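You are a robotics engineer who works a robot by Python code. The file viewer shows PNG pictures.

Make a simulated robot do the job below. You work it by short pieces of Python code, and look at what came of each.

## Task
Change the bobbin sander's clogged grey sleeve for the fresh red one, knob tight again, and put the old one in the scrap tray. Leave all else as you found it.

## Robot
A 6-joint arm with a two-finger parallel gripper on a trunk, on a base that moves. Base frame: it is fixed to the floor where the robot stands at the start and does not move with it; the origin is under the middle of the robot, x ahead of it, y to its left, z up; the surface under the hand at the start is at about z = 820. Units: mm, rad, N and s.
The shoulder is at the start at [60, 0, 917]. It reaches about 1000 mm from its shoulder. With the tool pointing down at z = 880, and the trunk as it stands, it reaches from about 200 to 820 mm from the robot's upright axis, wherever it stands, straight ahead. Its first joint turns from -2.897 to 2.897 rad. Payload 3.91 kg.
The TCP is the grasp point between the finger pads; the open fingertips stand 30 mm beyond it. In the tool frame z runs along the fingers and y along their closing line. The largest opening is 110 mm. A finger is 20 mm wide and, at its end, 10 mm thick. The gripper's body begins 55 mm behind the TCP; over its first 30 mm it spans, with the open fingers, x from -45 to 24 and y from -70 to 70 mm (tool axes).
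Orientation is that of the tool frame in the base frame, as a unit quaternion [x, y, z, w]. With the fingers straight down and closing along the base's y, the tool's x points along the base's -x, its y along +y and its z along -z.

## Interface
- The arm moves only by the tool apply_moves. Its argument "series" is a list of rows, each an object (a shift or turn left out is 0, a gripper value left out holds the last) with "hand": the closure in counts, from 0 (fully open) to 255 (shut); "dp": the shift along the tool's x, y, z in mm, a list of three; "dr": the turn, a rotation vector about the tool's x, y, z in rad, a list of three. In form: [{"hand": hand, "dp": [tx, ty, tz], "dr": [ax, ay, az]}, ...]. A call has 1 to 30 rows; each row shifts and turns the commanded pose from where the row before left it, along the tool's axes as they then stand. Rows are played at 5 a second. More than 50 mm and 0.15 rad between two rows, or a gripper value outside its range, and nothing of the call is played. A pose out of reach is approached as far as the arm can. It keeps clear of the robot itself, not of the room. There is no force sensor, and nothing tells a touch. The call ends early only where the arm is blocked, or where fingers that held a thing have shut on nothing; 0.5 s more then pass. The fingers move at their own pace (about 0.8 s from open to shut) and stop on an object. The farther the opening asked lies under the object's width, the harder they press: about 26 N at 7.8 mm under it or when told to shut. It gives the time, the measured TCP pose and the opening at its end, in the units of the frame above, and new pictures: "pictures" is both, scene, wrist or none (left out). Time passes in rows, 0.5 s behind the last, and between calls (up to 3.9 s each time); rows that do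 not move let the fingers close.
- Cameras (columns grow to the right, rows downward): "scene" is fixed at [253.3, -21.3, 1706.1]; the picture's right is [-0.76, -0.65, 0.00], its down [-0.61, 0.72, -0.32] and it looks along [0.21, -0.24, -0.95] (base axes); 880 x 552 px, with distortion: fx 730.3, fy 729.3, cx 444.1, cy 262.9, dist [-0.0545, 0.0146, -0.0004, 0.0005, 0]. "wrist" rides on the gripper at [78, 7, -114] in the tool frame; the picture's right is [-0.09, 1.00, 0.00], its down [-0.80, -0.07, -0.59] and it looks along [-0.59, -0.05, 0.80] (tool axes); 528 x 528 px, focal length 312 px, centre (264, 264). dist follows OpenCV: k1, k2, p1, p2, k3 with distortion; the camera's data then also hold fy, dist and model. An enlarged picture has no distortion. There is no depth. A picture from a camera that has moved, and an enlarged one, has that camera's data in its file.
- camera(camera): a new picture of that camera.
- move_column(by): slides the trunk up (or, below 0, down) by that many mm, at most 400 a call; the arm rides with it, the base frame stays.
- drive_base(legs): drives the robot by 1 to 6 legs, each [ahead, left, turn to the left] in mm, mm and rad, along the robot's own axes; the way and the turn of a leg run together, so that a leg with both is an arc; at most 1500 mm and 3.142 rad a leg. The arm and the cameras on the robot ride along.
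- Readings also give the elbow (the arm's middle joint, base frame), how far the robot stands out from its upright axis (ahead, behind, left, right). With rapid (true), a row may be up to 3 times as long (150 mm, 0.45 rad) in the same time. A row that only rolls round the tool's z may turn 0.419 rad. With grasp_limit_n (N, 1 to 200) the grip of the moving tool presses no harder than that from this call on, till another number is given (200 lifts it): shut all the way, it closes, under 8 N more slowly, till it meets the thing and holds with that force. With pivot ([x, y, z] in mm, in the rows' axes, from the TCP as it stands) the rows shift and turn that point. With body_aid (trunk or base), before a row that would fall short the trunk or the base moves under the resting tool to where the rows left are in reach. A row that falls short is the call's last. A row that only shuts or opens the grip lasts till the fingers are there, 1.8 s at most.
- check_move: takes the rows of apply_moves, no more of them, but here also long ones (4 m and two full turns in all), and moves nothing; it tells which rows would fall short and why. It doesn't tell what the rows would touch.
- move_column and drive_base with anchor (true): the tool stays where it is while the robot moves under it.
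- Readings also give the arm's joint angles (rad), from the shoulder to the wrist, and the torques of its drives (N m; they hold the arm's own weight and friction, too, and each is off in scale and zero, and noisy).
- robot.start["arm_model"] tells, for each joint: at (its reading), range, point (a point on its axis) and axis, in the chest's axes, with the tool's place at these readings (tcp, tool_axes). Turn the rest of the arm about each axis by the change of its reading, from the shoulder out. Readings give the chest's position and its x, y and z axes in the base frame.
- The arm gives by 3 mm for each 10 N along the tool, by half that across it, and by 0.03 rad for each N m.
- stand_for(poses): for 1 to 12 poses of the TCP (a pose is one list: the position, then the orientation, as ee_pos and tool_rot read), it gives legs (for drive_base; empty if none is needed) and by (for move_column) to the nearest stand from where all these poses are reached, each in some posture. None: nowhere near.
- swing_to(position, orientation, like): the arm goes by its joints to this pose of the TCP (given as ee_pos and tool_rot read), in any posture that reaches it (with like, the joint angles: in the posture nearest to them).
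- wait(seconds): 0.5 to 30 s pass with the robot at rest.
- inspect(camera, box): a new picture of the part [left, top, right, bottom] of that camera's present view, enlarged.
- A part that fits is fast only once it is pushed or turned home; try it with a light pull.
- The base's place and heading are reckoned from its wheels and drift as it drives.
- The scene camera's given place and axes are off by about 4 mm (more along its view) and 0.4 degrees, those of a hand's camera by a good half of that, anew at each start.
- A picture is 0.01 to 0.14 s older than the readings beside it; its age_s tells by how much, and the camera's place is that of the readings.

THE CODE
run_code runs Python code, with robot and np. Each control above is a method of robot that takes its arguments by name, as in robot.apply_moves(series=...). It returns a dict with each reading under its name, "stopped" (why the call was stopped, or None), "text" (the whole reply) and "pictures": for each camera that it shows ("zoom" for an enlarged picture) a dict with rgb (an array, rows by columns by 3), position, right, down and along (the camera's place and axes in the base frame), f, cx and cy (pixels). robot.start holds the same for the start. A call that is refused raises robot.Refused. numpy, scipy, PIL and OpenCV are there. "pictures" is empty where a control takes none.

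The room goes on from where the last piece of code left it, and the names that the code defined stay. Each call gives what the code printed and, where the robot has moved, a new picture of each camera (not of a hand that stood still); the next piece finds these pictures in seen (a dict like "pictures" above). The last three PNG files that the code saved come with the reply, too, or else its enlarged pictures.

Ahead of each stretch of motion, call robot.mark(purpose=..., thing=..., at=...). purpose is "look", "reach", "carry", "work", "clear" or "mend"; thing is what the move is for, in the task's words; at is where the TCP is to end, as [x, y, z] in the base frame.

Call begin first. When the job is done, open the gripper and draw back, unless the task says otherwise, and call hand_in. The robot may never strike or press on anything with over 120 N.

Request:
begin()

```text
The code runs in /workdir/runs/start0.
time_s: 0.0
ee_pos: [448.9, 120.7, 1111.5]
tool_rot: [0.0, 1.0, -0.001, 0.0]
gripper_width: 109.8
joint angles: [-0.461, 0.206, 0.0, 1.311, 0.0, 1.625, 0.461]
joint torques: [1.69, -10.51, -1.77, -9.3, -0.95, -0.04, 0.15]
elbow: [95.4, 17.2, 1348.4]
trunk travel left (down, up): [-332.0, 208.0]
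robot x, y, heading: [-0.9, 0.4, 0.003]
stands out: [497.0, 280.0, 280.0, 280.0]
chest position: [0.3, 1.0, 917.7]
chest axes: [[1.0, 0.0, -0.0005], [0.0, 1.0, -0.0004], [0.0005, 0.0004, 1.0]]
at 0 s; pictures: scene, wrist
```

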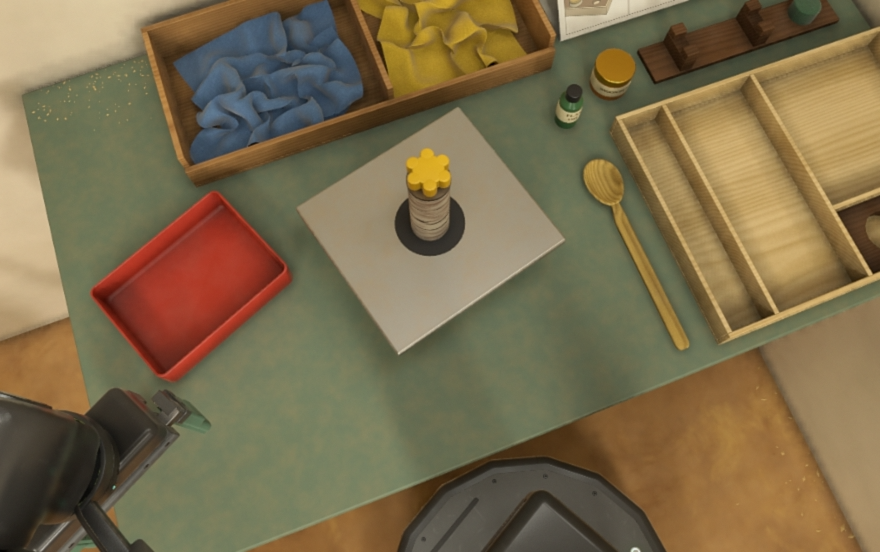

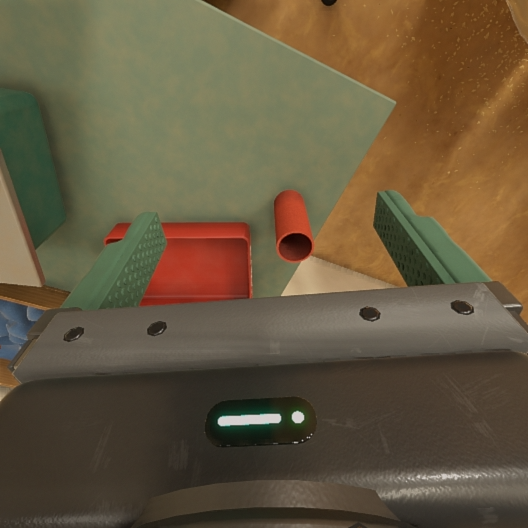

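```python
s=robot.start
for k,v in s.items():
    if k not in('pictures',): print(k,v)
for c,p in s['pictures'].items():
    print(c,{k:(v if k!='rgb' else v.shape) for k,v in p.items()})
r=robot.inspect(camera='scene',box=[360,120,500,270])
print(r['text'])
print({k:(v if k!='rgb' else v.shape) for k,v in r['pictures']['zoom'].items()})
z1=r['pictures']['zoom']
```

```text
stopped None
text time_s: 0.0
ee_pos: [448.9, 120.7, 1111.5]
tool_rot: [0.0, 1.0, -0.001, 0.0]
gripper_width: 109.8
joint angles: [-0.461, 0.206, 0.0, 1.311, 0.0, 1.625, 0.461]
joint torques: [1.69, -10.51, -1.77, -9.3, -0.95, -0.04, 0.15]
elbow: [95.4, 17.2, 1348.4]
trunk travel left (down, up): [-332.0, 208.0]
robot x, y, heading: [-0.9, 0.4, 0.003]
stands out: [497.0, 280.0, 280.0, 280.0]
chest position: [0.3, 1.0, 917.7]
chest axes: [[1.0, 0.0, -0.0005], [0.0, 1.0, -0.0004], [0.0005, 0.0004, 1.0]]
time_s 0.0
ee_pos [448.9, 120.7, 1111.5]
tool_rot [0.0, 1.0, -0.001, 0.0]
gripper_width 109.8
joint angles [-0.461, 0.206, 0.0, 1.311, 0.0, 1.625, 0.461]
joint torques [1.69, -10.51, -1.77, -9.3, -0.95, -0.04, 0.15]
elbow [95.4, 17.2, 1348.4]
trunk travel left (down, up) [-332.0, 208.0]
robot x, y, heading [-0.9, 0.4, 0.003]
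stands out [497.0, 280.0, 280.0, 280.0]
chest position [0.3, 1.0, 917.7]
chest axes [[1.0, 0.0, -0.0005], [0.0, 1.0, -0.0004], [0.0005, 0.0004, 1.0]]
arm_model {'at': [-0.46129, 0.20647, 0.0, 1.31057, 0.0, 1.62455, 0.46129], 'range': [[-2.86234, 2.86234], [-1.46608, 2.05949], [0.0, 0.0], [0.03491, 2.6529], [-2.86234, 2.86234], [-2.00713, 2.00713], [-3.00197, 3.00197]], 'point': [[59.7, -0.3, -179.9], [59.6, -0.3, 0.1], [83.2, 11.4, 126.4], [94.5, 17.0, 431.3], [200.0, 69.4, 387.6], [447.8, 119.9, 400.9], [447.9, 119.9, 330.9]], 'axis': [[0.0005, 0.0004, -1.0], [-0.4452, 0.8955, 0.0001], [0.0, 0.0, 0.0], [-0.4452, 0.8955, 0.0001], [0.8941, 0.4445, 0.0543], [-0.4452, 0.8955, 0.0001], [0.0005, 0.0003, -1.0]], 'slides': [False, False, False, False, False, False, False], 'tcp': [447.9, 120.0, 195.9], 'tool_axes': [[-1.0, -0.0001, -0.0005], [-0.0001, 1.0, 0.0003], [0.0005, 0.0003, -1.0]]}
scene {'position': array([ 253.3,  -21.3, 1706.1]), 'right': array([-0.7612, -0.6485,  0.    ]), 'down': array([-0.6142,  0.721 , -0.3207]), 'along': array([ 0.208 , -0.2441, -0.9472]), 'f': 730.3, 'cx': 444.1, 'cy': 262.9, 'fy': 729.3, 'dist': array([-0.0545,  0.0146, -0.0004,  0.0005,  0.    ]), 'model': 'radial', 'age_s': 0.125, 'rgb': (552, 880, 3)}
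wrist {'position': array([ 370.1,  128.1, 1226.9]), 'right': array([ 8.87e-02,  9.96e-01, -3.00e-04]), 'down': array([ 0.8009, -0.0712,  0.5945]), 'along': array([ 0.5921, -0.053 , -0.8041]), 'f': 312.3, 'cx': 264.0, 'cy': 264.0, 'age_s': 0.12, 'rgb': (528, 528, 3)}
3.64 times; it has an f, cx and cy of its own
{'position': array([ 253.3,  -21.3, 1706.1]), 'right': array([-0.7612, -0.6485,  0.    ]), 'down': array([-0.6142,  0.721 , -0.3207]), 'along': array([ 0.208 , -0.2441, -0.9472]), 'f': 2659.1, 'cx': 491.6, 'cy': 522.2, 'age_s': 0.125, 'rgb': (548, 880, 3)}
at 0 s; pictures: 002_zoom.png
```

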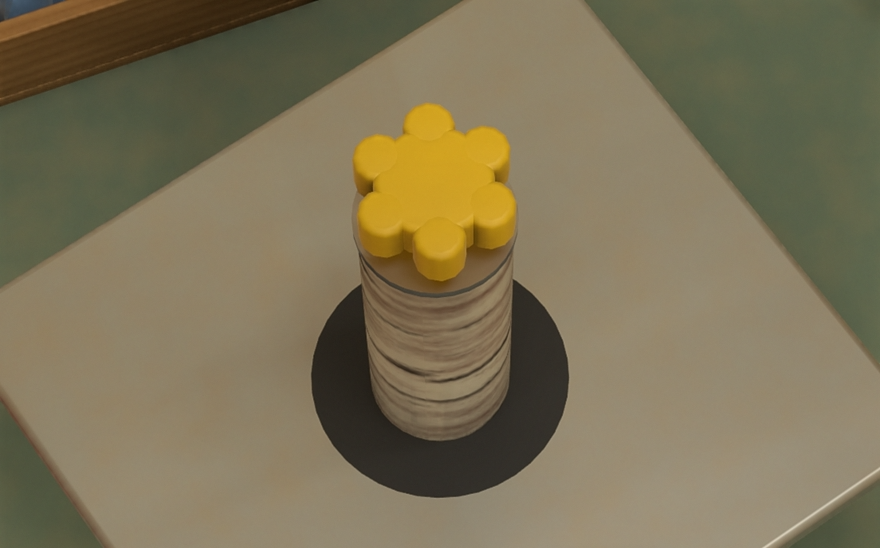

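```python
z2=robot.inspect(camera='scene',box=[540,0,720,70])['pictures']['zoom']
z3=robot.inspect(camera='wrist',box=[240,170,350,280])['pictures']['zoom']
z4=robot.inspect(camera='scene',box=[280,90,580,370])['pictures']['zoom']
```

```text
at 0 s; pictures: 003_zoom.png, 004_zoom.png, 005_zoom.png
```

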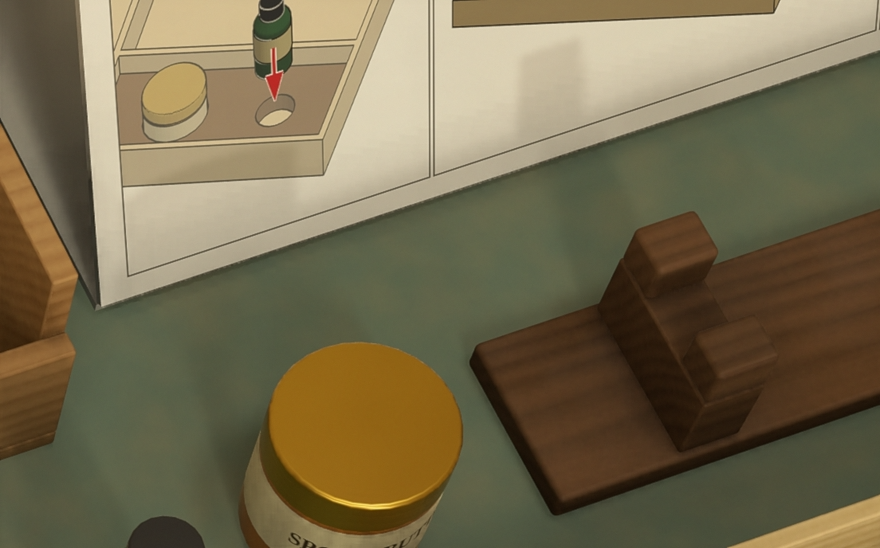

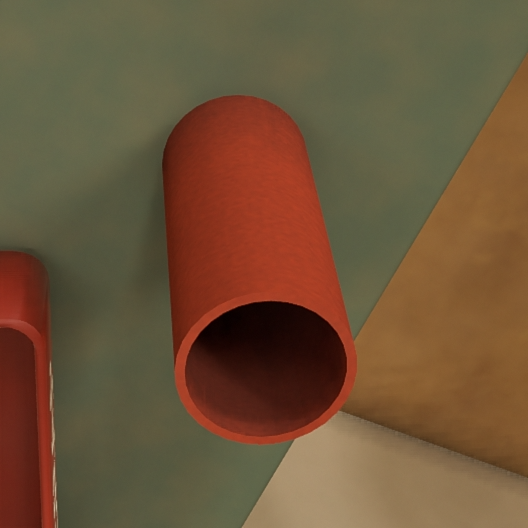

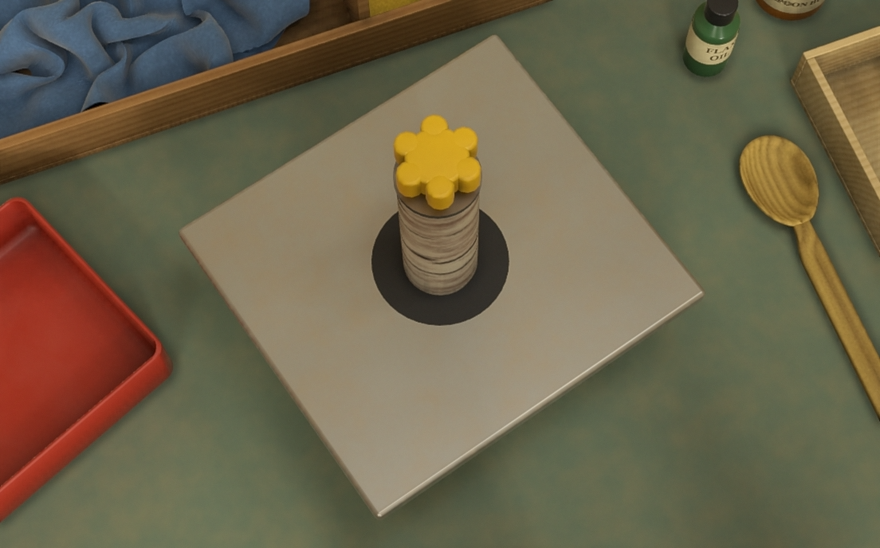

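```python
import cv2
from scipy.spatial.transform import Rotation as Rot
from scipy.optimize import least_squares
from PIL import Image, ImageDraw
np.set_printoptions(precision=2,suppress=True,linewidth=160)
def ray(p,u,v):
    fy=p.get('fy',p['f'])
    if 'dist' in p and p['dist'] is not None:
        K=np.array([[p['f'],0,p['cx']],[0,fy,p['cy']],[0,0,1]])
        x,y=cv2.undistortPoints(np.array([[[u,v]]],float),K,np.array(p['dist'],float))[0,0]
    else:
        x,y=(u-p['cx'])/p['f'],(v-p['cy'])/fy
    d=np.array(p['along'])+x*np.array(p['right'])+y*np.array(p['down'])
    return np.array(p['position'],float),d/np.linalg.norm(d)
def atz(p,u,v,z):
    o,d=ray(p,u,v); return o+d*(z-o[2])/d[2]
def proj(p,X):
    X=np.atleast_2d(np.array(X,float))-np.array(p['position'])
    z=X@np.array(p['along']); x=X@np.array(p['right'])/z; y=X@np.array(p['down'])/z
    if 'dist' in p and p['dist'] is not None:
        k1,k2,p1,p2,k3=p['dist']; r2=x*x+y*y; q=1+k1*r2+k2*r2*r2+k3*r2**3
        x,y=x*q+2*p1*x*y+p2*(r2+2*x*x), y*q+p1*(r2+2*y*y)+2*p2*x*y
    return np.c_[p['cx']+p['f']*x,p['cy']+p.get('fy',p['f'])*y]
def tri(obs):
    A=np.zeros((3,3));b=np.zeros(3);R=[]
    for p,u,v in obs:
        o,d=ray(p,u,v);M=np.eye(3)-np.outer(d,d);A+=M;b+=M@o;R.append((M,o))
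    X=np.linalg.solve(A,b); return X,[np.linalg.norm(M@(X-o)) for M,o in R]
S0=s['pictures']['scene'];W0=s['pictures']['wrist']
print('sander corner',tri([(S0,298,208),(W0,44,287)]))
print('tray corner',tri([(S0,168,379),(W0,249,236)]))
print('tray corner',tri([(S0,289,266),(W0,104,237)]))
for z in (900,920,940):
    c=[atz(z4,*q,z) for q in [(180,233),(497,35),(703,292),(379,516)]]
    print(z,np.array(c),[np.linalg.norm(c[i]-c[i-1]) for i in range(4)],np.mean(c,0), atz(z4,440,261,z))
print('tray',[atz(S0,*q,855) for q in [(92,293),(216,191),(290,266),(166,379)]])
print('table',[atz(S0,*q,820) for q in [(23,95),(87,400),(250,548),(760,345)]],atz(W0,396,102,820),atz(W0,281,295,820))
print('sleeve base',atz(z3,233,162,820),atz(z3,163,165,820),atz(z3,303,150,820))
for z in (900,910,920,930,940): print(z,atz(z3,266,369,z),np.linalg.norm(atz(z3,175,372,z)-atz(z3,357,366,z)))
z5=robot.inspect(camera='wrist',box=[0,70,270,340])['pictures']['zoom']
```

```text
sander corner (array([ 593.19, -161.27,  937.47]), [np.float64(0.9130129558380051), np.float64(0.9130129558382077)])
tray corner (array([603.03,  83.95, 836.8 ]), [np.float64(2.031953379366944), np.float64(2.031953379366981)])
tray corner (array([ 580.68, -114.31,  854.44]), [np.float64(2.486545151307444), np.float64(2.4865451513074404)])
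900 [[ 609.37 -166.56  900.  ]
 [ 550.2  -398.84  900.  ]
 [ 341.25 -344.14  900.  ]
 [ 399.41 -114.07  900.  ]] [np.float64(216.42152293541395), np.float64(239.69327782282414), np.float64(215.99244940650377), np.float64(237.3095491586221)] [ 475.06 -255.9   900.  ] [ 475.69 -256.14  900.  ]
920 [[ 600.53 -162.96  920.  ]
 [ 542.84 -389.47  920.  ]
 [ 339.07 -336.13  920.  ]
 [ 395.78 -111.77  920.  ]] [np.float64(211.05192802323396), np.float64(233.7462916468454), np.float64(210.63350015935072), np.float64(231.4217052395395)] [ 469.55 -250.08  920.  ] [ 470.17 -250.31  920.  ]
940 [[ 591.7  -159.35  940.  ]
 [ 535.47 -380.1   940.  ]
 [ 336.88 -328.12  940.  ]
 [ 392.16 -109.47  940.  ]] [np.float64(205.682333111054), np.float64(227.79930547086664), np.float64(205.27455091219758), np.float64(225.533861320457)] [ 464.05 -244.26  940.  ] [ 464.65 -244.49  940.  ]
tray [array([744.22,  69.87, 855.  ]), array([ 725.72, -125.22,  855.  ]), array([ 582.08, -114.43,  855.  ]), array([595.83,  82.  , 855.  ])]
table [array([1066.49,  -53.49,  820.  ]), array([665.11, 168.11, 820.  ]), array([393.35, 156.82, 820.  ]), array([  78.13, -422.48,  820.  ])] [448.41 276.18 820.  ] [739.5  124.91 820.  ]
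sleeve base [566.97 145.37 820.  ] [566.1  124.71 820.  ] [564.95 166.03 820.  ]
900 [587.75 148.07 900.  ] 47.356257008418645
910 [581.1  147.45 910.  ] 45.907610418990096
920 [574.44 146.84 920.  ] 44.458963829561576
930 [567.78 146.23 930.  ] 43.010317240133055
940 [561.12 145.62 940.  ] 41.561670650704514
at 0 s; pictures: 006_zoom.png
```

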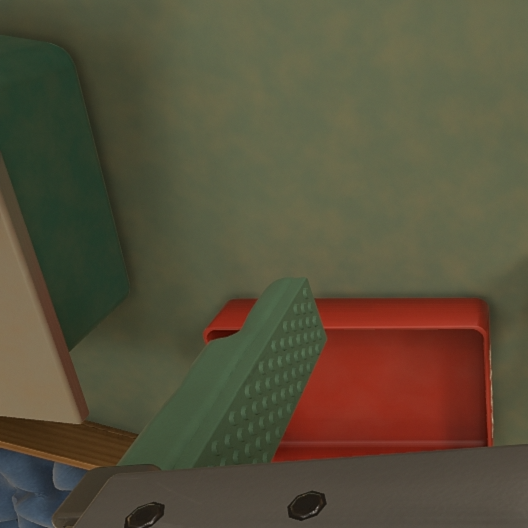

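```python
z6=robot.inspect(camera='scene',box=[385,140,475,250])['pictures']['zoom']
print(z6['f'],z6['cx'],z6['cy'])
ax=atz(z1,440,375,938);print(ax, np.linalg.norm(atz(z1,312,375,938)-atz(z1,569,375,938)))
for z in range(1030,1100,10): print(z,atz(z1,434,181,z),atz(z1,435,217,z),np.linalg.norm(atz(z1,352,217,z)-atz(z1,518,217,z)))
print(np.linalg.norm(atz(z1,370,375,938)-atz(z1,510,375,938)))
```

```text
3628.9 510.2 612.6
[ 465.5  -245.61  938.  ] 79.8705638674469
1030 [ 479.62 -262.   1030.  ] [ 472.16 -253.79 1030.  ] 46.36084503596943
1040 [ 476.28 -258.44 1040.  ] [ 468.92 -250.35 1040.  ] 45.67513515524219
1050 [ 472.93 -254.88 1050.  ] [ 465.68 -246.91 1050.  ] 44.989425274514915
1060 [ 469.58 -251.32 1060.  ] [ 462.45 -243.47 1060.  ] 44.303715393787684
1070 [ 466.23 -247.76 1070.  ] [ 459.21 -240.03 1070.  ] 43.618005513060425
1080 [ 462.89 -244.2  1080.  ] [ 455.97 -236.59 1080.  ] 42.93229563233315
1090 [ 459.54 -240.64 1090.  ] [ 452.73 -233.15 1090.  ] 42.246585751605934
43.50925658148853
at 0 s; pictures: 007_zoom.png
```

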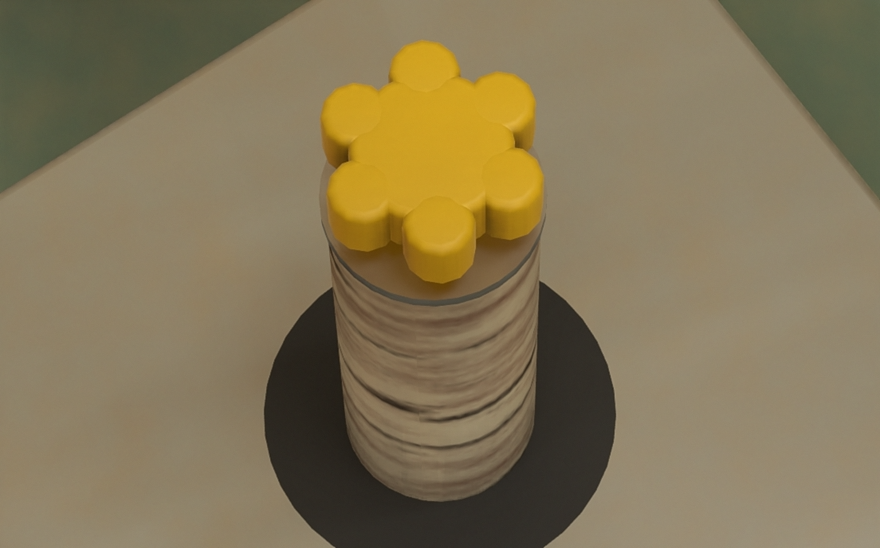

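```python
L=np.array([atz(z6,*q,1074) for q in [(424,70),(504,100),(513,178),(439,227),(358,192),(351,113)]])
c=L.mean(0);print(c,np.linalg.norm(L-c,axis=1),np.degrees(np.arctan2((L-c)[:,1],(L-c)[:,0]))%60)
R0=Rot.from_quat([0,1,0,0])
def Ry(yaw): return Rot.from_euler('z',yaw)*R0
cmd={'p':np.array([448.4,121.0,1112.6]),'R':Ry(0),'yaw':0.0}
def rows_from(poses,hands=None):
    p,R=cmd['p'].copy(),cmd['R'];rows=[]
    for i,(q,Q) in enumerate(poses):
        row={'dp':[float(x) for x in R.inv().apply(q-p)],'dr':[float(x) for x in (R.inv()*Q).as_rotvec()]}
        row['dp']=[0.0 if abs(x)<1e-6 else x for x in row['dp']];row['dr']=[0.0 if abs(x)<1e-8 else x for x in row['dr']]
        if hands is not None and hands[i] is not None: row['hand']=int(hands[i])
        rows.append(row);p,R=q,Q
    return rows
def line(p0,y0,p1,y1,step=40,rstep=0.14,ease=True):
    p0=np.array(p0,float);p1=np.array(p1,float)
    n=max(1,int(np.ceil(max(np.linalg.norm(p1-p0)/step,abs(y1-y0)/rstep)-1e-9)))
    w=np.ones(n)
    if ease and n>=3: w=np.r_[0.5,np.ones(n-1),0.5]
    t=np.cumsum(w)/w.sum()
    return [(p0+(p1-p0)*a,y0+(y1-y0)*a) for a in t]
log=[]
def yaw_of(r):
    M=(Rot.from_quat(r['tool_rot'])*R0.inv()).as_matrix(); return np.arctan2(M[1,0],M[0,0])
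def report(r):
    e=(Rot.from_quat(r['tool_rot'])*cmd['R'].inv()).as_rotvec()
    print('t',r['time_s'],'stop',r['stopped'],'pos',r['ee_pos'],'err',np.array(r['ee_pos'])-cmd['p'],'rot err mrad',e*1000,'w',r['gripper_width'])
    print('   q',r['joint angles'],'tau',r['joint torques'])
def play(pts,hand=None,pictures=None,**kw):
    poses=[(np.array(p,float),Ry(y)) for p,y in pts]
    hands=hand if isinstance(hand,list) else [hand]+[None]*(len(pts)-1)
    rows=rows_from(poses,hands)
    if pictures: kw['pictures']=pictures
    r=robot.apply_moves(series=rows,**kw)
    cmd['p'],cmd['R']=poses[-1];cmd['yaw']=pts[-1][1]
    log.append((dict(cmd),r));report(r)
    if r['stopped']: print(r['text'])
    return r
def to(p,yaw=None,**kw): return line(cmd['p'],cmd['yaw'],p,cmd['yaw'] if yaw is None else yaw,**kw)
def check(pts):
    print(robot.check_move(series=rows_from([(np.array(p,float),Ry(y)) for p,y in pts]))['text'])
check(to([465,-245.5,1150],-2.9))
```

```text
[ 464.99 -246.42 1074.  ] [16.4  17.08 17.04 17.05 17.   17.12] [15.91 15.78 17.3  15.64 14.98 15.92]
every row is in reach
at 0 s; pictures: scene, wrist
```

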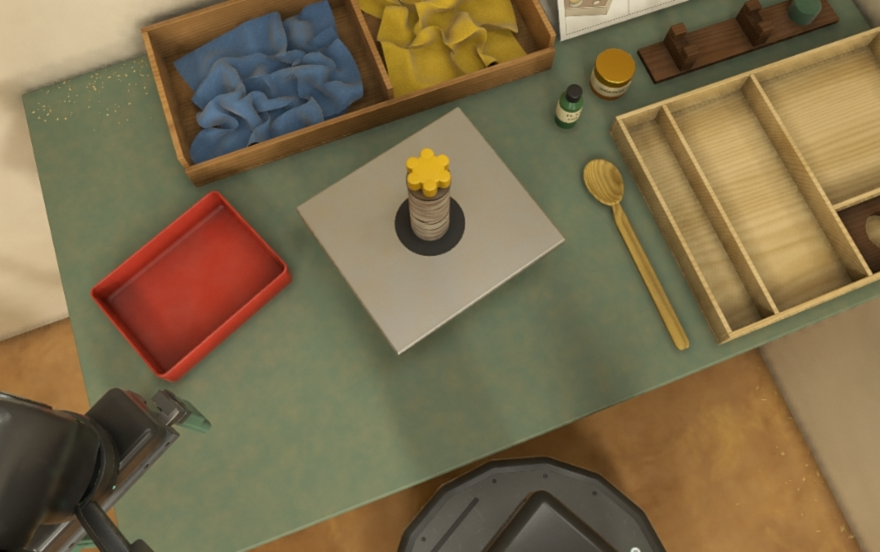

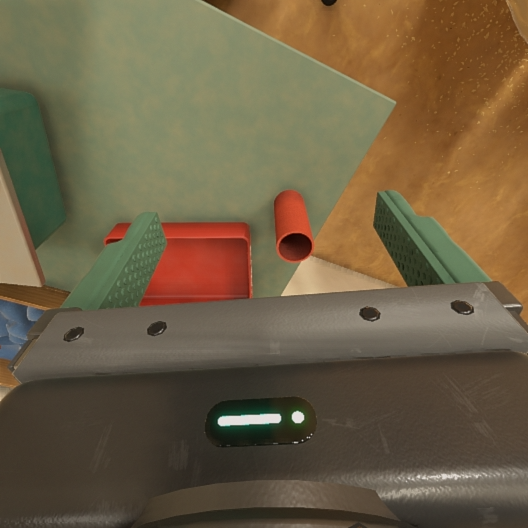

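```python
robot.mark(purpose='reach',thing='knob',at=[465,-246,1088])
P0=cmd['p'].copy();P1=np.array([465,-246,1135.]);Y1=np.radians(-164)
a=0.2
r=play(to(P0+(P1-P0)*a,Y1*a,rstep=0.148,ease=False),hand=70,pictures='both')
W1=r['pictures']['wrist'];S1=r['pictures']['scene']
```

```text
t 1.3 stop None pos [452.0, 48.9, 1117.3] err [0.28 1.3  0.22] rot err mrad [ 3.27 -3.05 -3.36] w 80.0
   q [-0.288, 0.176, 0.0, 1.33, 0.0, 1.632, 0.86] tau [2.19, -10.12, -1.72, -9.46, -0.86, -0.07, 0.24]
at 1 s; pictures: scene, wrist
```

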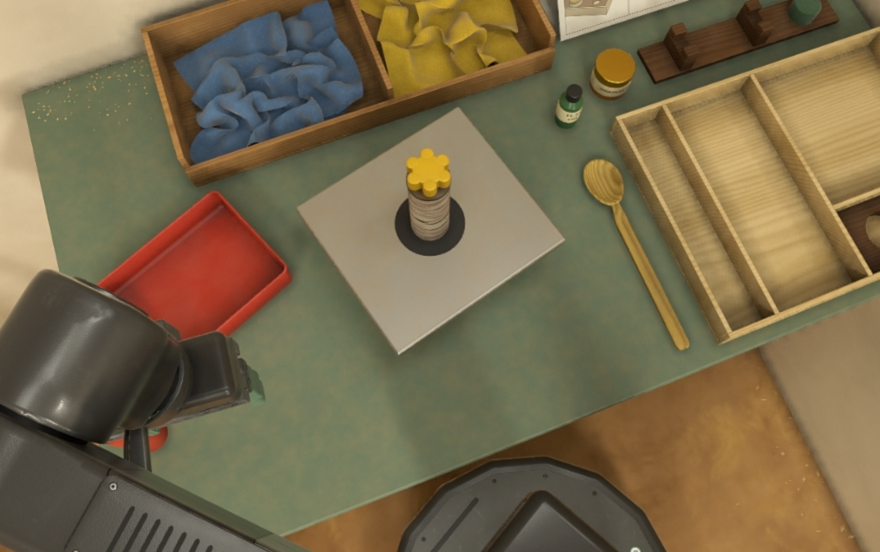

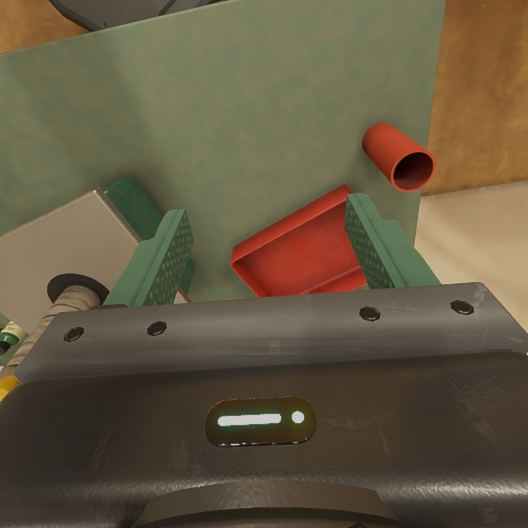

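```python
z7=robot.inspect(camera='wrist',box=[345,105,455,215])['pictures']['zoom']
z8=robot.inspect(camera='wrist',box=[0,160,200,360])['pictures']['zoom']
r=play(to(P1,Y1,rstep=0.148),pictures='both')
W2=r['pictures']['wrist'];S2=r['pictures']['scene']
z9=robot.inspect(camera='wrist',box=[195,115,355,275])['pictures']['zoom']
```

```text
t 5.2 stop None pos [463.1, -245.3, 1134.2] err [-1.9  0.7 -0.8] rot err mrad [ 0.28 -1.98  1.71] w 80.0
   q [0.407, 0.356, 0.0, 1.073, 0.0, 1.707, 2.452] tau [0.94, -13.9, -1.63, -9.47, -1.06, -0.13, 0.12]
at 5 s; pictures: scene, wrist, 012_zoom.png, 013_zoom.png, 015_zoom.png
```

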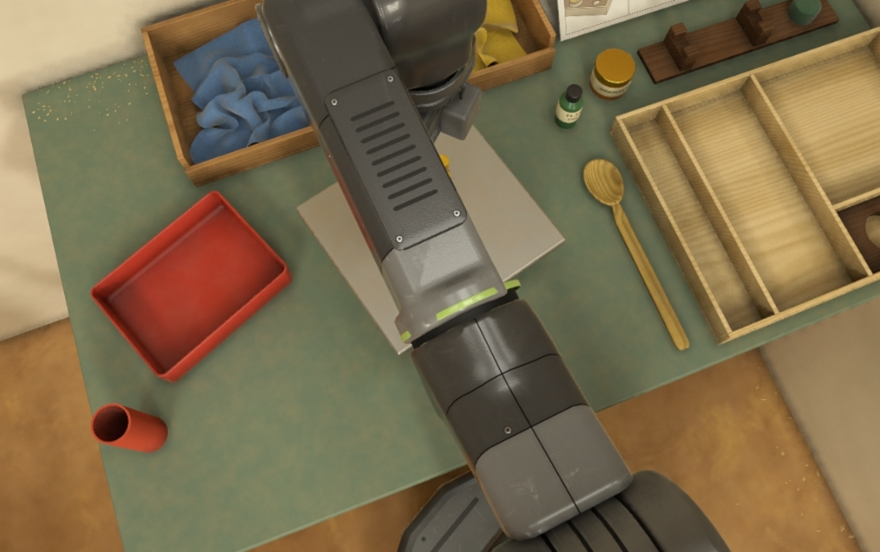

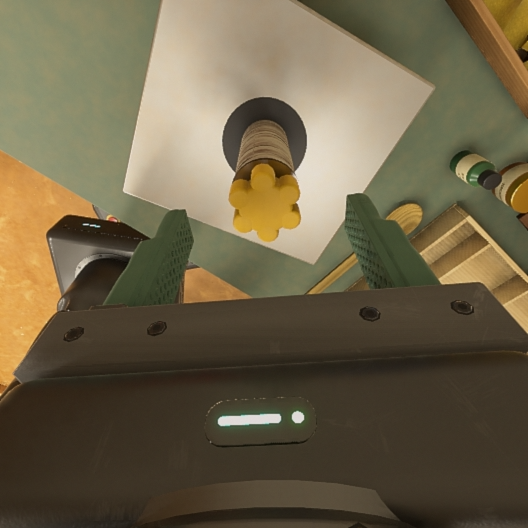

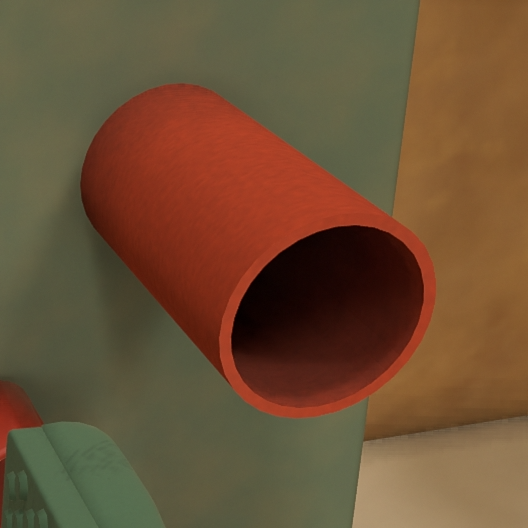

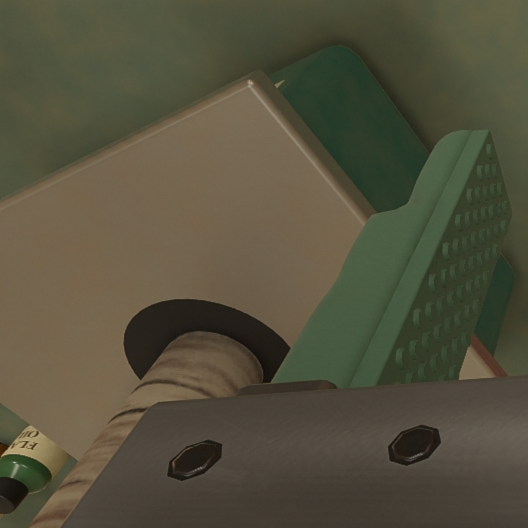

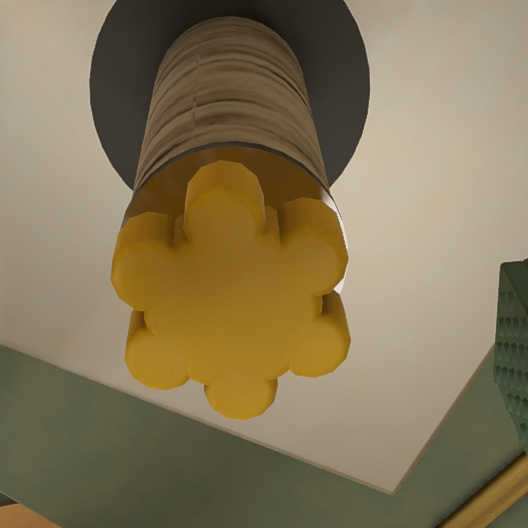

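```python
lw=[(226,226),(313,258),(318,346),(241,390),(159,358),(147,274)]
ls=[(351,113),(424,70),(504,100),(513,178),(439,227),(358,192)]
T=[tri([(z9,*a),(z6,*b)]) for a,b in zip(lw,ls)]
for t in T: print(t)
print(np.mean([t[0] for t in T],0))
for z in (1066,1070,1074,1078):
    Lw=np.array([atz(z9,*q,z) for q in lw]);c=Lw.mean(0);print(z,c,np.linalg.norm(Lw-c,axis=1).mean(),(np.degrees(np.arctan2((Lw-c)[:,1],(Lw-c)[:,0]))%60).mean())
print('corners',tri([(S0,399,353),(W2,123,190),(z8,251,78)]),tri([(S0,565,240),(W2,314,264)]),tri([(S0,459,107),(W2,435,87)]))
def circ(P):
    P=np.array(P)[:,:2];A=np.c_[2*P,np.ones(len(P))];x=np.linalg.lstsq(A,(P**2).sum(1),rcond=None)[0];rr=np.sqrt(x[2]+x[0]**2+x[1]**2)
    return x[:2],round(rr,2),round(np.std(np.linalg.norm(P-x[:2],axis=1)),2)
for z in (934,938,942): print(z,circ([atz(z9,*q,z) for q in [(113,0),(90,80),(103,148),(131,188),(331,186),(360,137),(370,80),(345,0)]]), circ([atz(z8,*q,z) for q in [(124,340),(143,380),(145,307),(185,299),(240,310),(290,348)]]))
print(W2['position'])
am=s['arm_model']
def fk(r):
    q=np.array(r['joint angles']);P=np.array(am['tcp'],float);M=np.array(am['tool_axes']).T
    for i in reversed(range(7)):
        a=np.array(am['axis'][i]);
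        if np.linalg.norm(a)<.5: continue
        R=Rot.from_rotvec(a/np.linalg.norm(a)*(q[i]-am['at'][i]));o=np.array(am['point'][i]);P=o+R.apply(P-o);M=R.as_matrix()@M
    C=np.array(r['chest axes']).T
    return np.array(r['chest position'])+C@P, C@M
print(fk(r),r['chest position'],r['robot x, y, heading'])
z10=robot.inspect(camera='scene',box=[80,380,180,475])['pictures']['zoom']
```

```text
(array([ 476.9 , -240.04, 1085.05]), [np.float64(2.181765939795333), np.float64(2.1817659397952553)])
(array([ 473.2 , -256.12, 1083.33]), [np.float64(1.7261116951640865), np.float64(1.7261116951640014)])
(array([ 457.34, -260.93, 1083.96]), [np.float64(1.6816232592404352), np.float64(1.6816232592405087)])
(array([ 445.54, -249.53, 1083.53]), [np.float64(1.4721785654793462), np.float64(1.4721785654792898)])
(array([ 449.38, -233.28, 1083.29]), [np.float64(1.928977349816404), np.float64(1.92897734981641)])
(array([ 465.42, -228.71, 1083.81]), [np.float64(2.008919003565383), np.float64(2.0089190035654405)])
[ 461.3  -244.77 1083.83]
1066 [ 451.97 -248.34 1066.  ] 18.040409225173487 16.30670389375582
1070 [ 453.9  -247.93 1070.  ] 17.64413444812411 16.306703893755788
1074 [ 455.83 -247.52 1074.  ] 17.247859671074718 16.306703893755806
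1078 [ 457.76 -247.11 1078.  ] 16.851584894025333 16.3067038937558
corners (array([ 387.65, -110.18,  942.16]), [np.float64(4.225128374609402), np.float64(2.844922972431564), np.float64(2.83961446359546)]) (array([ 335.23, -328.22,  945.93]), [np.float64(3.101518647044307), np.float64(3.1015186470443923)]) (array([ 533.12, -377.45,  947.88]), [np.float64(0.6560965719174195), np.float64(0.6560965719175665)])
934 (array([ 456.39, -247.  ]), np.float64(41.36), np.float64(0.19)) (array([ 461.86, -254.58]), np.float64(40.66), np.float64(0.22))
938 (array([ 457.45, -246.78]), np.float64(40.83), np.float64(0.19)) (array([ 460.88, -249.84]), np.float64(40.11), np.float64(0.22))
942 (array([ 458.52, -246.56]), np.float64(40.3), np.float64(0.19)) (array([ 459.9, -245.1]), np.float64(39.56), np.float64(0.22))
[ 539.9 -229.6 1248.1]
(array([ 464.14, -246.33, 1133.8 ]), array([[ 0.96,  0.28,  0.  ],
       [ 0.28, -0.96, -0.  ],
       [ 0.  ,  0.  , -1.  ]])) [0.7, -0.8, 917.2] [-0.9, 0.4, 0.003]
at 5 s; pictures: 017_zoom.png
```

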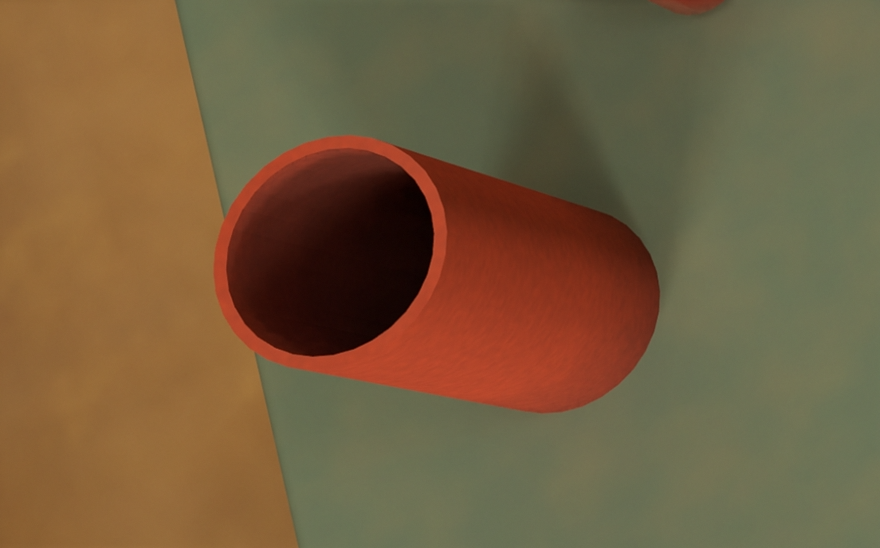

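```python
f1=robot.inspect(camera='wrist',box=[130,195,220,285])['pictures']['zoom']
f2=robot.inspect(camera='wrist',box=[315,180,405,270])['pictures']['zoom']
z11=robot.inspect(camera='wrist',box=[210,85,320,195])['pictures']['zoom']
```

```text
at 5 s; pictures: 018_zoom.png, 019_zoom.png, 020_zoom.png
```

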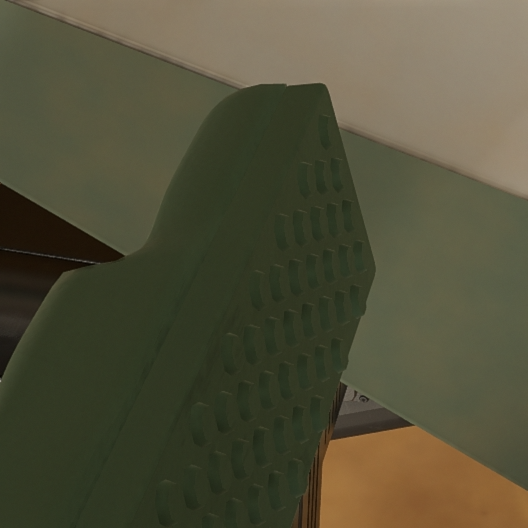

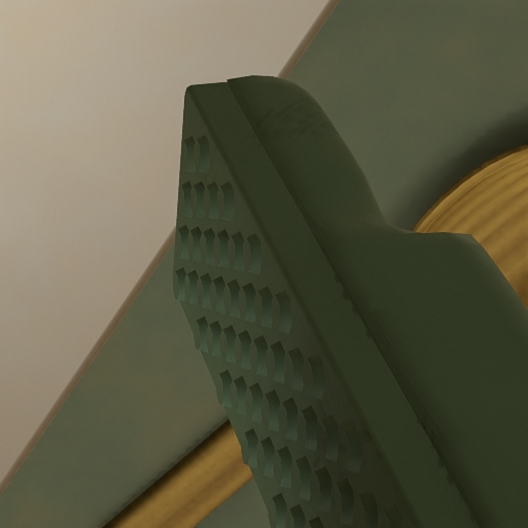

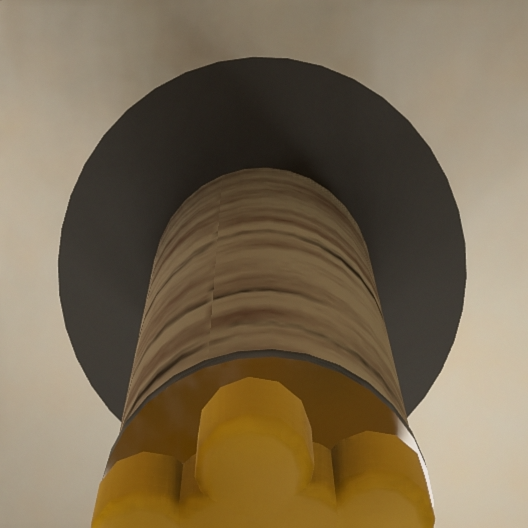

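```python
def camR(p): return np.array([p['right'],p['down'],p['along']],float).T
for rr_,W in ((s,W0),(log[0][1],W1),(log[1][1],W2)):
    Rt=Rot.from_quat(rr_['tool_rot']);Pf,Mf=fk(rr_)
    with np.printoptions(precision=4): print(Rt.inv().apply(W['position']-np.array(rr_['ee_pos'])),Mf.T@(W['position']-Pf),Rot.from_matrix(Rt.as_matrix().T@camR(W)).as_rotvec(),Rot.from_matrix(Mf.T@camR(W)).as_rotvec())
Pf,Mf=fk(r)
def intool(p,Pf,Mf):
    q=dict(p);q['position']=Mf.T@(p['position']-Pf)
    for k in('right','down','along'): q[k]=Mf.T@p[k]
    return q
for p,uv in((f1,(326,84)),(f1,(376,270)),(f2,(186,86)),(f2,(173,292))): print(atz(intool(p,Pf,Mf),*uv,30))
```

```text
[  78.8       7.1692 -115.4146] [  78.0182    7.237  -113.5125] [-0.4829 -0.5251  1.5982] [-0.4819 -0.5268  1.5977]
[  78.7763    6.6456 -113.2335] [  78.3979    7.0755 -112.3254] [-0.4818 -0.5266  1.5936] [-0.481  -0.5255  1.5981]
[  78.3673    6.2429 -113.7433] [  77.9139    5.3612 -113.9515] [-0.4812 -0.5231  1.5972] [-0.4811 -0.5272  1.5977]
[  9.8  -40.81  30.  ]
[ -9.27 -40.71  30.  ]
[10.58 40.11 30.  ]
[-9.4  40.29 30.  ]
at 5 s; pictures: none, as the robot has not moved
```

```python
from scipy.ndimage import map_coordinates, gaussian_filter
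def edge_pts(p,c,rad,angs,w=8):
    im=gaussian_filter(p['rgb'].astype(float),(0.8,0.8,0));out=[]
    for a in np.radians(angs):
        e=np.array([np.cos(a),np.sin(a),0]);t=np.array([-np.sin(a),np.cos(a),0])
        u=proj(p,np.array(c)+rad*e)[0];tt=proj(p,np.array(c)+rad*e+.1*t)[0]-u;n=np.array([tt[1],-tt[0]]);n/=np.linalg.norm(n)
        ss=np.arange(-w,w+.01,.25);U=u+ss[:,None]*n
        if U.min()<1 or U[:,0].max()>im.shape[1]-2 or U[:,1].max()>im.shape[0]-2: continue
        V=np.array([map_coordinates(im[...,k],[U[:,1],U[:,0]],order=1) for k in range(3)])
        g=np.linalg.norm(np.gradient(V,axis=1),axis=0);g=gaussian_filter(g,2);i=g.argmax()
        if 2<i<len(ss)-3: out.append(U[i])
    return np.array(out)
def refine(p,pts,z,angs=None,w=4):
    c,rad,_=circ([atz(p,*q,z) for q in pts])
    return edge_pts(p,[*c,z],rad,np.arange(0,360,15) if angs is None else angs,w)
rimO={'z3':refine(z3,[(175,372),(357,366),(266,294),(264,444)],932),'z7':refine(z7,[(219,340),(436,290),(352,214),(305,418)],932),'z10':refine(z10,[(214,265),(447,235),(345,136),(315,369)],932)}
rimI={'z3':refine(z3,[(185,372),(347,364),(268,301),(263,436)],932),'z7':refine(z7,[(232,338),(424,293),(350,226),(306,406)],932),'z10':refine(z10,[(227,265),(434,237),(345,149),(315,356)],932)}
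blk={'z6':[(264,412),(616,412),(331,287),(541,282),(300,316),(580,313),(300,515),(580,514)],'z8':[(124,340),(143,380),(145,307),(185,299),(240,310),(290,348)],'z11':[(58,270),(466,270),(262,57),(121,420),(408,416),(118,120),(404,120)]}
def adj(p,dt,dr):
    q=dict(p);C=camR(p);q['position']=p['position']+C@dt;C2=C@Rot.from_rotvec(dr).as_matrix()
    q['right'],q['down'],q['along']=C2.T;return q
CT={'position':np.array([78.4,6.6,-113.7])};CT['right'],CT['down'],CT['along']=Rot.from_rotvec([-0.4814,-0.5262,1.5976]).as_matrix().T
def tl(p): q=dict(p);q.update(CT);return q
def res(x,show=False):
    sc=lambda p:adj(p,x[0:3],x[3:6]/1000)
    def wr(p,i=None):
        q=adj(p,x[6:9],x[9:12]/1000)
        if i is not None: q=adj(q,x[12+6*i:15+6*i],x[15+6*i:18+6*i]/1000)
        return q
    ax,ay,zt,zk,rl,al,rb,sx,sy,sz,ro,ri,zb,fw=x[30:44]
    R=[*(x[0:3]/[3,3,5]),*(x[3:6]/5),*(x[6:9]/[1.7,1.7,2.8]),*(x[9:12]/2.8)]
    for i in range(3): R+=[*(x[12+6*i:15+6*i]/.6),*(x[15+6*i:18+6*i]/1.5)]
    cams={'z3':wr(z3,0),'z7':wr(z7,1),'z10':sc(z10),'z6':sc(z6),'z8':wr(z8,1),'z11':wr(z11,2)}
    for D,c,rad,sg in((rimO,(sx,sy,sz),ro,.4),(rimI,(sx,sy,sz),ri,.4),(blk,(ax,ay,zt),rb,.35)):
        for k,pts in D.items(): R+=[(np.linalg.norm(atz(cams[k],*q,c[2])-c)-rad)/sg for q in pts]
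    for k,pts in {'z3':[(236,95),(190,110),(285,113)],'z7':[(81,180),(180,83),(115,112)],'z10':[(660,295),(550,413),(630,373),(635,229)]}.items():
        R+=[(np.linalg.norm(atz(cams[k],*q,zb)-[sx,sy,zb])-ro)/.5 for q in pts]
    R.append((zb-820)/3)
    for i in range(6):
        a=np.radians(al-60*i);X=np.array([ax+rl*np.cos(a),ay+rl*np.sin(a),zk])
        R+=[*((atz(wr(z9,2),*lw[i],zk)-X)[:2]/.5),*((atz(sc(z6),*ls[i],zk)-X)[:2]/.5)]
    for ob in([(sc(z4),183,233),(wr(z5,0),80,420)],[(sc(z4),380,513),(wr(W2,2),124,189),(wr(z8,1),251,82)],[(sc(z4),700,292),(wr(z9,2),392,490)],[(sc(z4),496,38),(wr(W2,2),433,87)]):
        X=[atz(*o,zt) for o in ob];m=np.mean(X,0)
        for k in X:R+=[*((k-m)[:2]/1.2)]
    R+=[*(((atz(wr(tl(f1)),326,84,30)+atz(wr(tl(f1)),376,270,30))/2-[0,-fw,30])[:2]/.3),*(((atz(wr(tl(f2)),186,86,30)+atz(wr(tl(f2)),173,292,30))/2-[0,fw,30])[:2]/.3),(fw-40.2)/.4]
    return np.array(R)
x0=np.r_[np.zeros(30),460,-246,942,1082,17,16,40,567,146,932,21,19,820,40]
sol=least_squares(res,x0,loss='soft_l1');x=sol.x;sd=np.sqrt(np.diag(np.linalg.inv(sol.jac.T@sol.jac)))
print(sol.cost,len(sol.fun));print(x[:12]);print(x[12:30])
for n,v,e in zip('ax,ay,zt,zk,rl,al,rb,sx,sy,sz,ro,ri,zb,fw'.split(','),x[30:],sd[30:]):print(n,round(v,2),round(e,2))
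X1=x.copy()
SC=lambda p:adj(p,X1[0:3],X1[3:6]/1000)
WR=lambda p:adj(p,X1[6:9],X1[9:12]/1000)
for z in range(1050,1074,4): print(z,circ([atz(WR(z11),*q,z) for q in [(130,418),(165,385),(210,364),(260,357),(320,367),(365,392),(400,422)]]),circ([atz(SC(z6),*q,z) for q in [(320,200),(547,200),(337,256),(380,289),(435,300),(495,284),(533,247)]]),np.linalg.norm(atz(WR(z11),252,377,z)[:2]-x[30:32]),np.linalg.norm(atz(SC(z6),441,283,z)[:2]-x[30:32]))
```

```text
20.16888470408335 248
[ 2.85  1.06 -3.88 -1.09  3.14 -8.1  -0.85  1.37 -0.44  1.76 -2.05  4.56]
[-0.18 -0.51  0.01  1.14 -0.36  0.08  0.    0.55 -0.23 -0.52 -0.41  0.49 -0.24 -0.43 -0.04  0.56 -0.06  0.22]
ax 458.48 0.82
ay -245.5 0.77
zt 944.02 1.57
zk 1080.8 1.39
rl 16.77 0.18
al 16.13 0.59
rb 39.87 0.17
sx 567.31 1.18
sy 144.24 0.87
sz 931.02 1.68
ro 21.46 0.1
ri 19.04 0.09
zb 819.26 2.1
fw 40.6 0.37
1050 (array([ 453.5 , -246.11]), np.float64(23.89), np.float64(0.13)) (array([ 461.24, -248.49]), np.float64(22.73), np.float64(0.16)) 16.323036741322003 14.895435192909078
1054 (array([ 455.22, -245.76]), np.float64(23.41), np.float64(0.13)) (array([ 459.96, -247.11]), np.float64(22.59), np.float64(0.15)) 17.638004319948333 16.659106052436158
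1058 (array([ 456.93, -245.42]), np.float64(22.93), np.float64(0.12)) (array([ 458.68, -245.73]), np.float64(22.45), np.float64(0.15)) 18.953985421883853 18.423540757886258
1062 (array([ 458.65, -245.07]), np.float64(22.45), np.float64(0.12)) (array([ 457.39, -244.36]), np.float64(22.31), np.float64(0.15)) 20.27078265400605 20.18853903480134
1066 (array([ 460.36, -244.73]), np.float64(21.97), np.float64(0.12)) (array([ 456.11, -242.98]), np.float64(22.18), np.float64(0.15)) 21.58824667473993 21.953964957905008
1070 (array([ 462.08, -244.38]), np.float64(21.49), np.float64(0.12)) (array([ 454.83, -241.6 ]), np.float64(22.04), np.float64(0.15)) 22.9062624324307 23.719723040060355
at 5 s; pictures: none, as the robot has not moved
```

```python
r=play(to([459.8,-245.9,1094.5],step=14),hand=120,pictures='wrist')
W3=r['pictures']['wrist'];print(fk(r)[0])
z12=robot.inspect(camera='wrist',box=[185,130,355,300])['pictures']['zoom']
```

```text
t 7.0 stop None pos [459.4, -244.7, 1093.6] err [-0.4  1.2 -0.9] rot err mrad [ 0.28 -1.98  1.71] w 58.1
   q [0.408, 0.353, 0.0, 1.189, 0.0, 1.597, 2.45] tau [1.15, -14.11, -1.55, -9.3, -1.0, -0.07, 0.19]
[ 460.17 -244.99 1093.12]
at 7 s; pictures: scene, wrist, 022_zoom.png
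```

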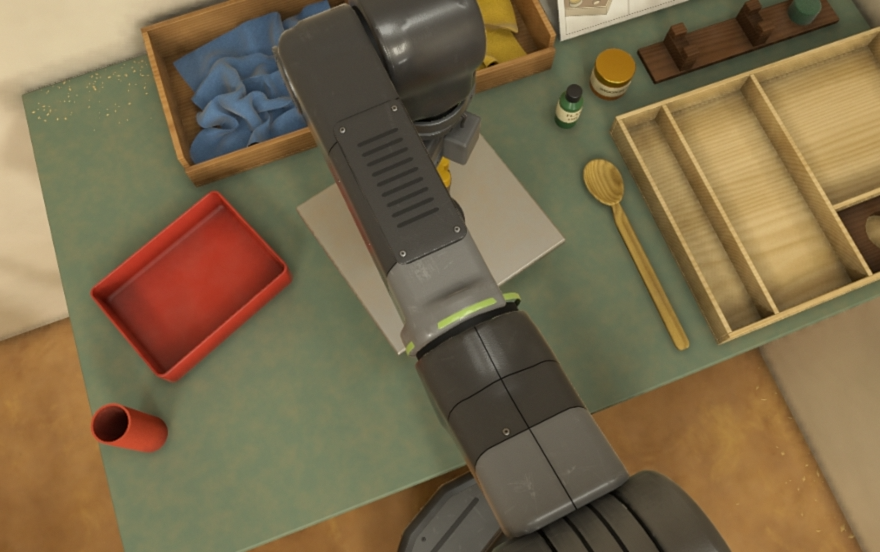

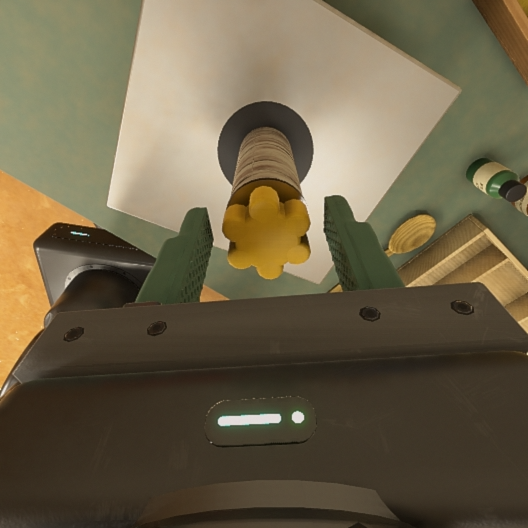

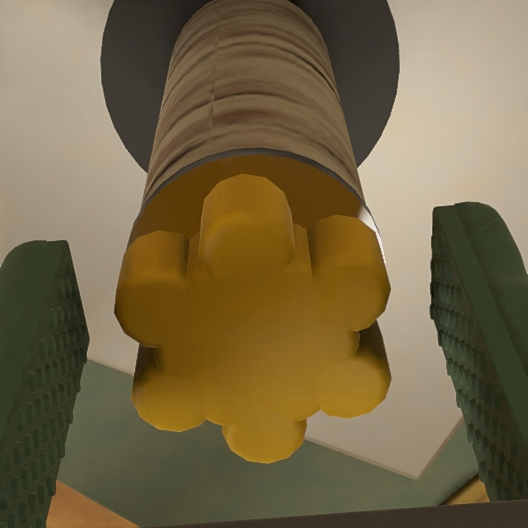

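```python
lw3=[(247,258),(350,293),(355,387),(264,435),(170,402),(154,311)]
for z in (10,12,14,16):
    Lw=np.array([atz(WR(tl(z12)),*q,z) for q in lw3]);c=Lw.mean(0);print(z,c,np.linalg.norm(Lw-c,axis=1).mean())
print(np.mean([tri([(WR(z9),*a),(WR(z12),*b)])[0] for a,b in zip(lw,lw3)],0))
print(np.mean([tri([(SC(z6),*a),(WR(z12),*b)])[0] for a,b in zip(ls,lw3)],0))
def tcp_cam(W):
    Rt=camR(W)@camR(CT).T; return W['position']-Rt@CT['position']
print(tcp_cam(W2),tcp_cam(W3))
```

```text
10 [-1.7   0.06 10.  ] 16.50744282286674
12 [-2.97 -0.03 12.  ] 16.771846869806815
14 [-4.24 -0.11 14.  ] 17.036250916746887
16 [-5.51 -0.2  16.  ] 17.300654963686963
[ 465.37 -244.26 1096.88]
[ 457.45 -245.16 1083.53]
[ 463.25 -245.18 1134.08] [ 458.24 -245.29 1092.57]
at 7 s; pictures: none, as the robot has not moved
```

```python
z13=robot.inspect(camera='wrist',box=[210,90,322,202])['pictures']['zoom']
def ringfit(p,z,rad,angs,c=(458,-245.5),w=12):
    pts=edge_pts(p,[*c,z],rad,angs,w);return pts,circ([atz(p,*q,z) for q in pts])
for p in (z11,z13):
    pts,f=ringfit(WR(p),944,40,np.arange(16-135,16+136,10));print(f,f[0]-tcp_cam(p)[:2],circ([atz(p,*q,944) for q in pts]))
def overlay(p,circles,name,scale=1):
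    im=Image.fromarray(p['rgb']);im=im.resize((im.width*scale,im.height*scale),Image.LANCZOS);d=ImageDraw.Draw(im)
    for c,rad,col in circles:
        a=np.linspace(0,2*np.pi,90);U=(proj(p,np.array(c)+rad*np.c_[np.cos(a),np.sin(a),0*a])+.5)*scale-.5
        for u in U:d.ellipse([u[0]-.6,u[1]-.6,u[0]+.6,u[1]+.6],fill=col)
    im.save(name)
def model(c,zk=1081,al=16.1):
    return [([*c,944],40,'red'),([*c,944],21.5,'red'),([*c,1060],22.5,'cyan')]+[([c[0]+16.8*np.cos(np.radians(al+60*i)),c[1]+16.8*np.sin(np.radians(al+60*i)),zk],6.8,'blue') for i in range(6)]
overlay(WR(z12),model((457.5,-245.6)),'a.png',2);overlay(WR(z9),model((458.5,-245.6)),'b.png',2)
```

```text
(array([ 457.82, -245.69]), np.float64(40.08), np.float64(0.04)) [-5.44 -0.51] (array([ 458.57, -246.5 ]), np.float64(39.95), np.float64(0.05))
(array([ 456.82, -245.75]), np.float64(39.94), np.float64(0.71)) [-1.42 -0.46] (array([ 457.67, -246.55]), np.float64(39.79), np.float64(0.7))
at 7 s; pictures: a.png, b.png
```

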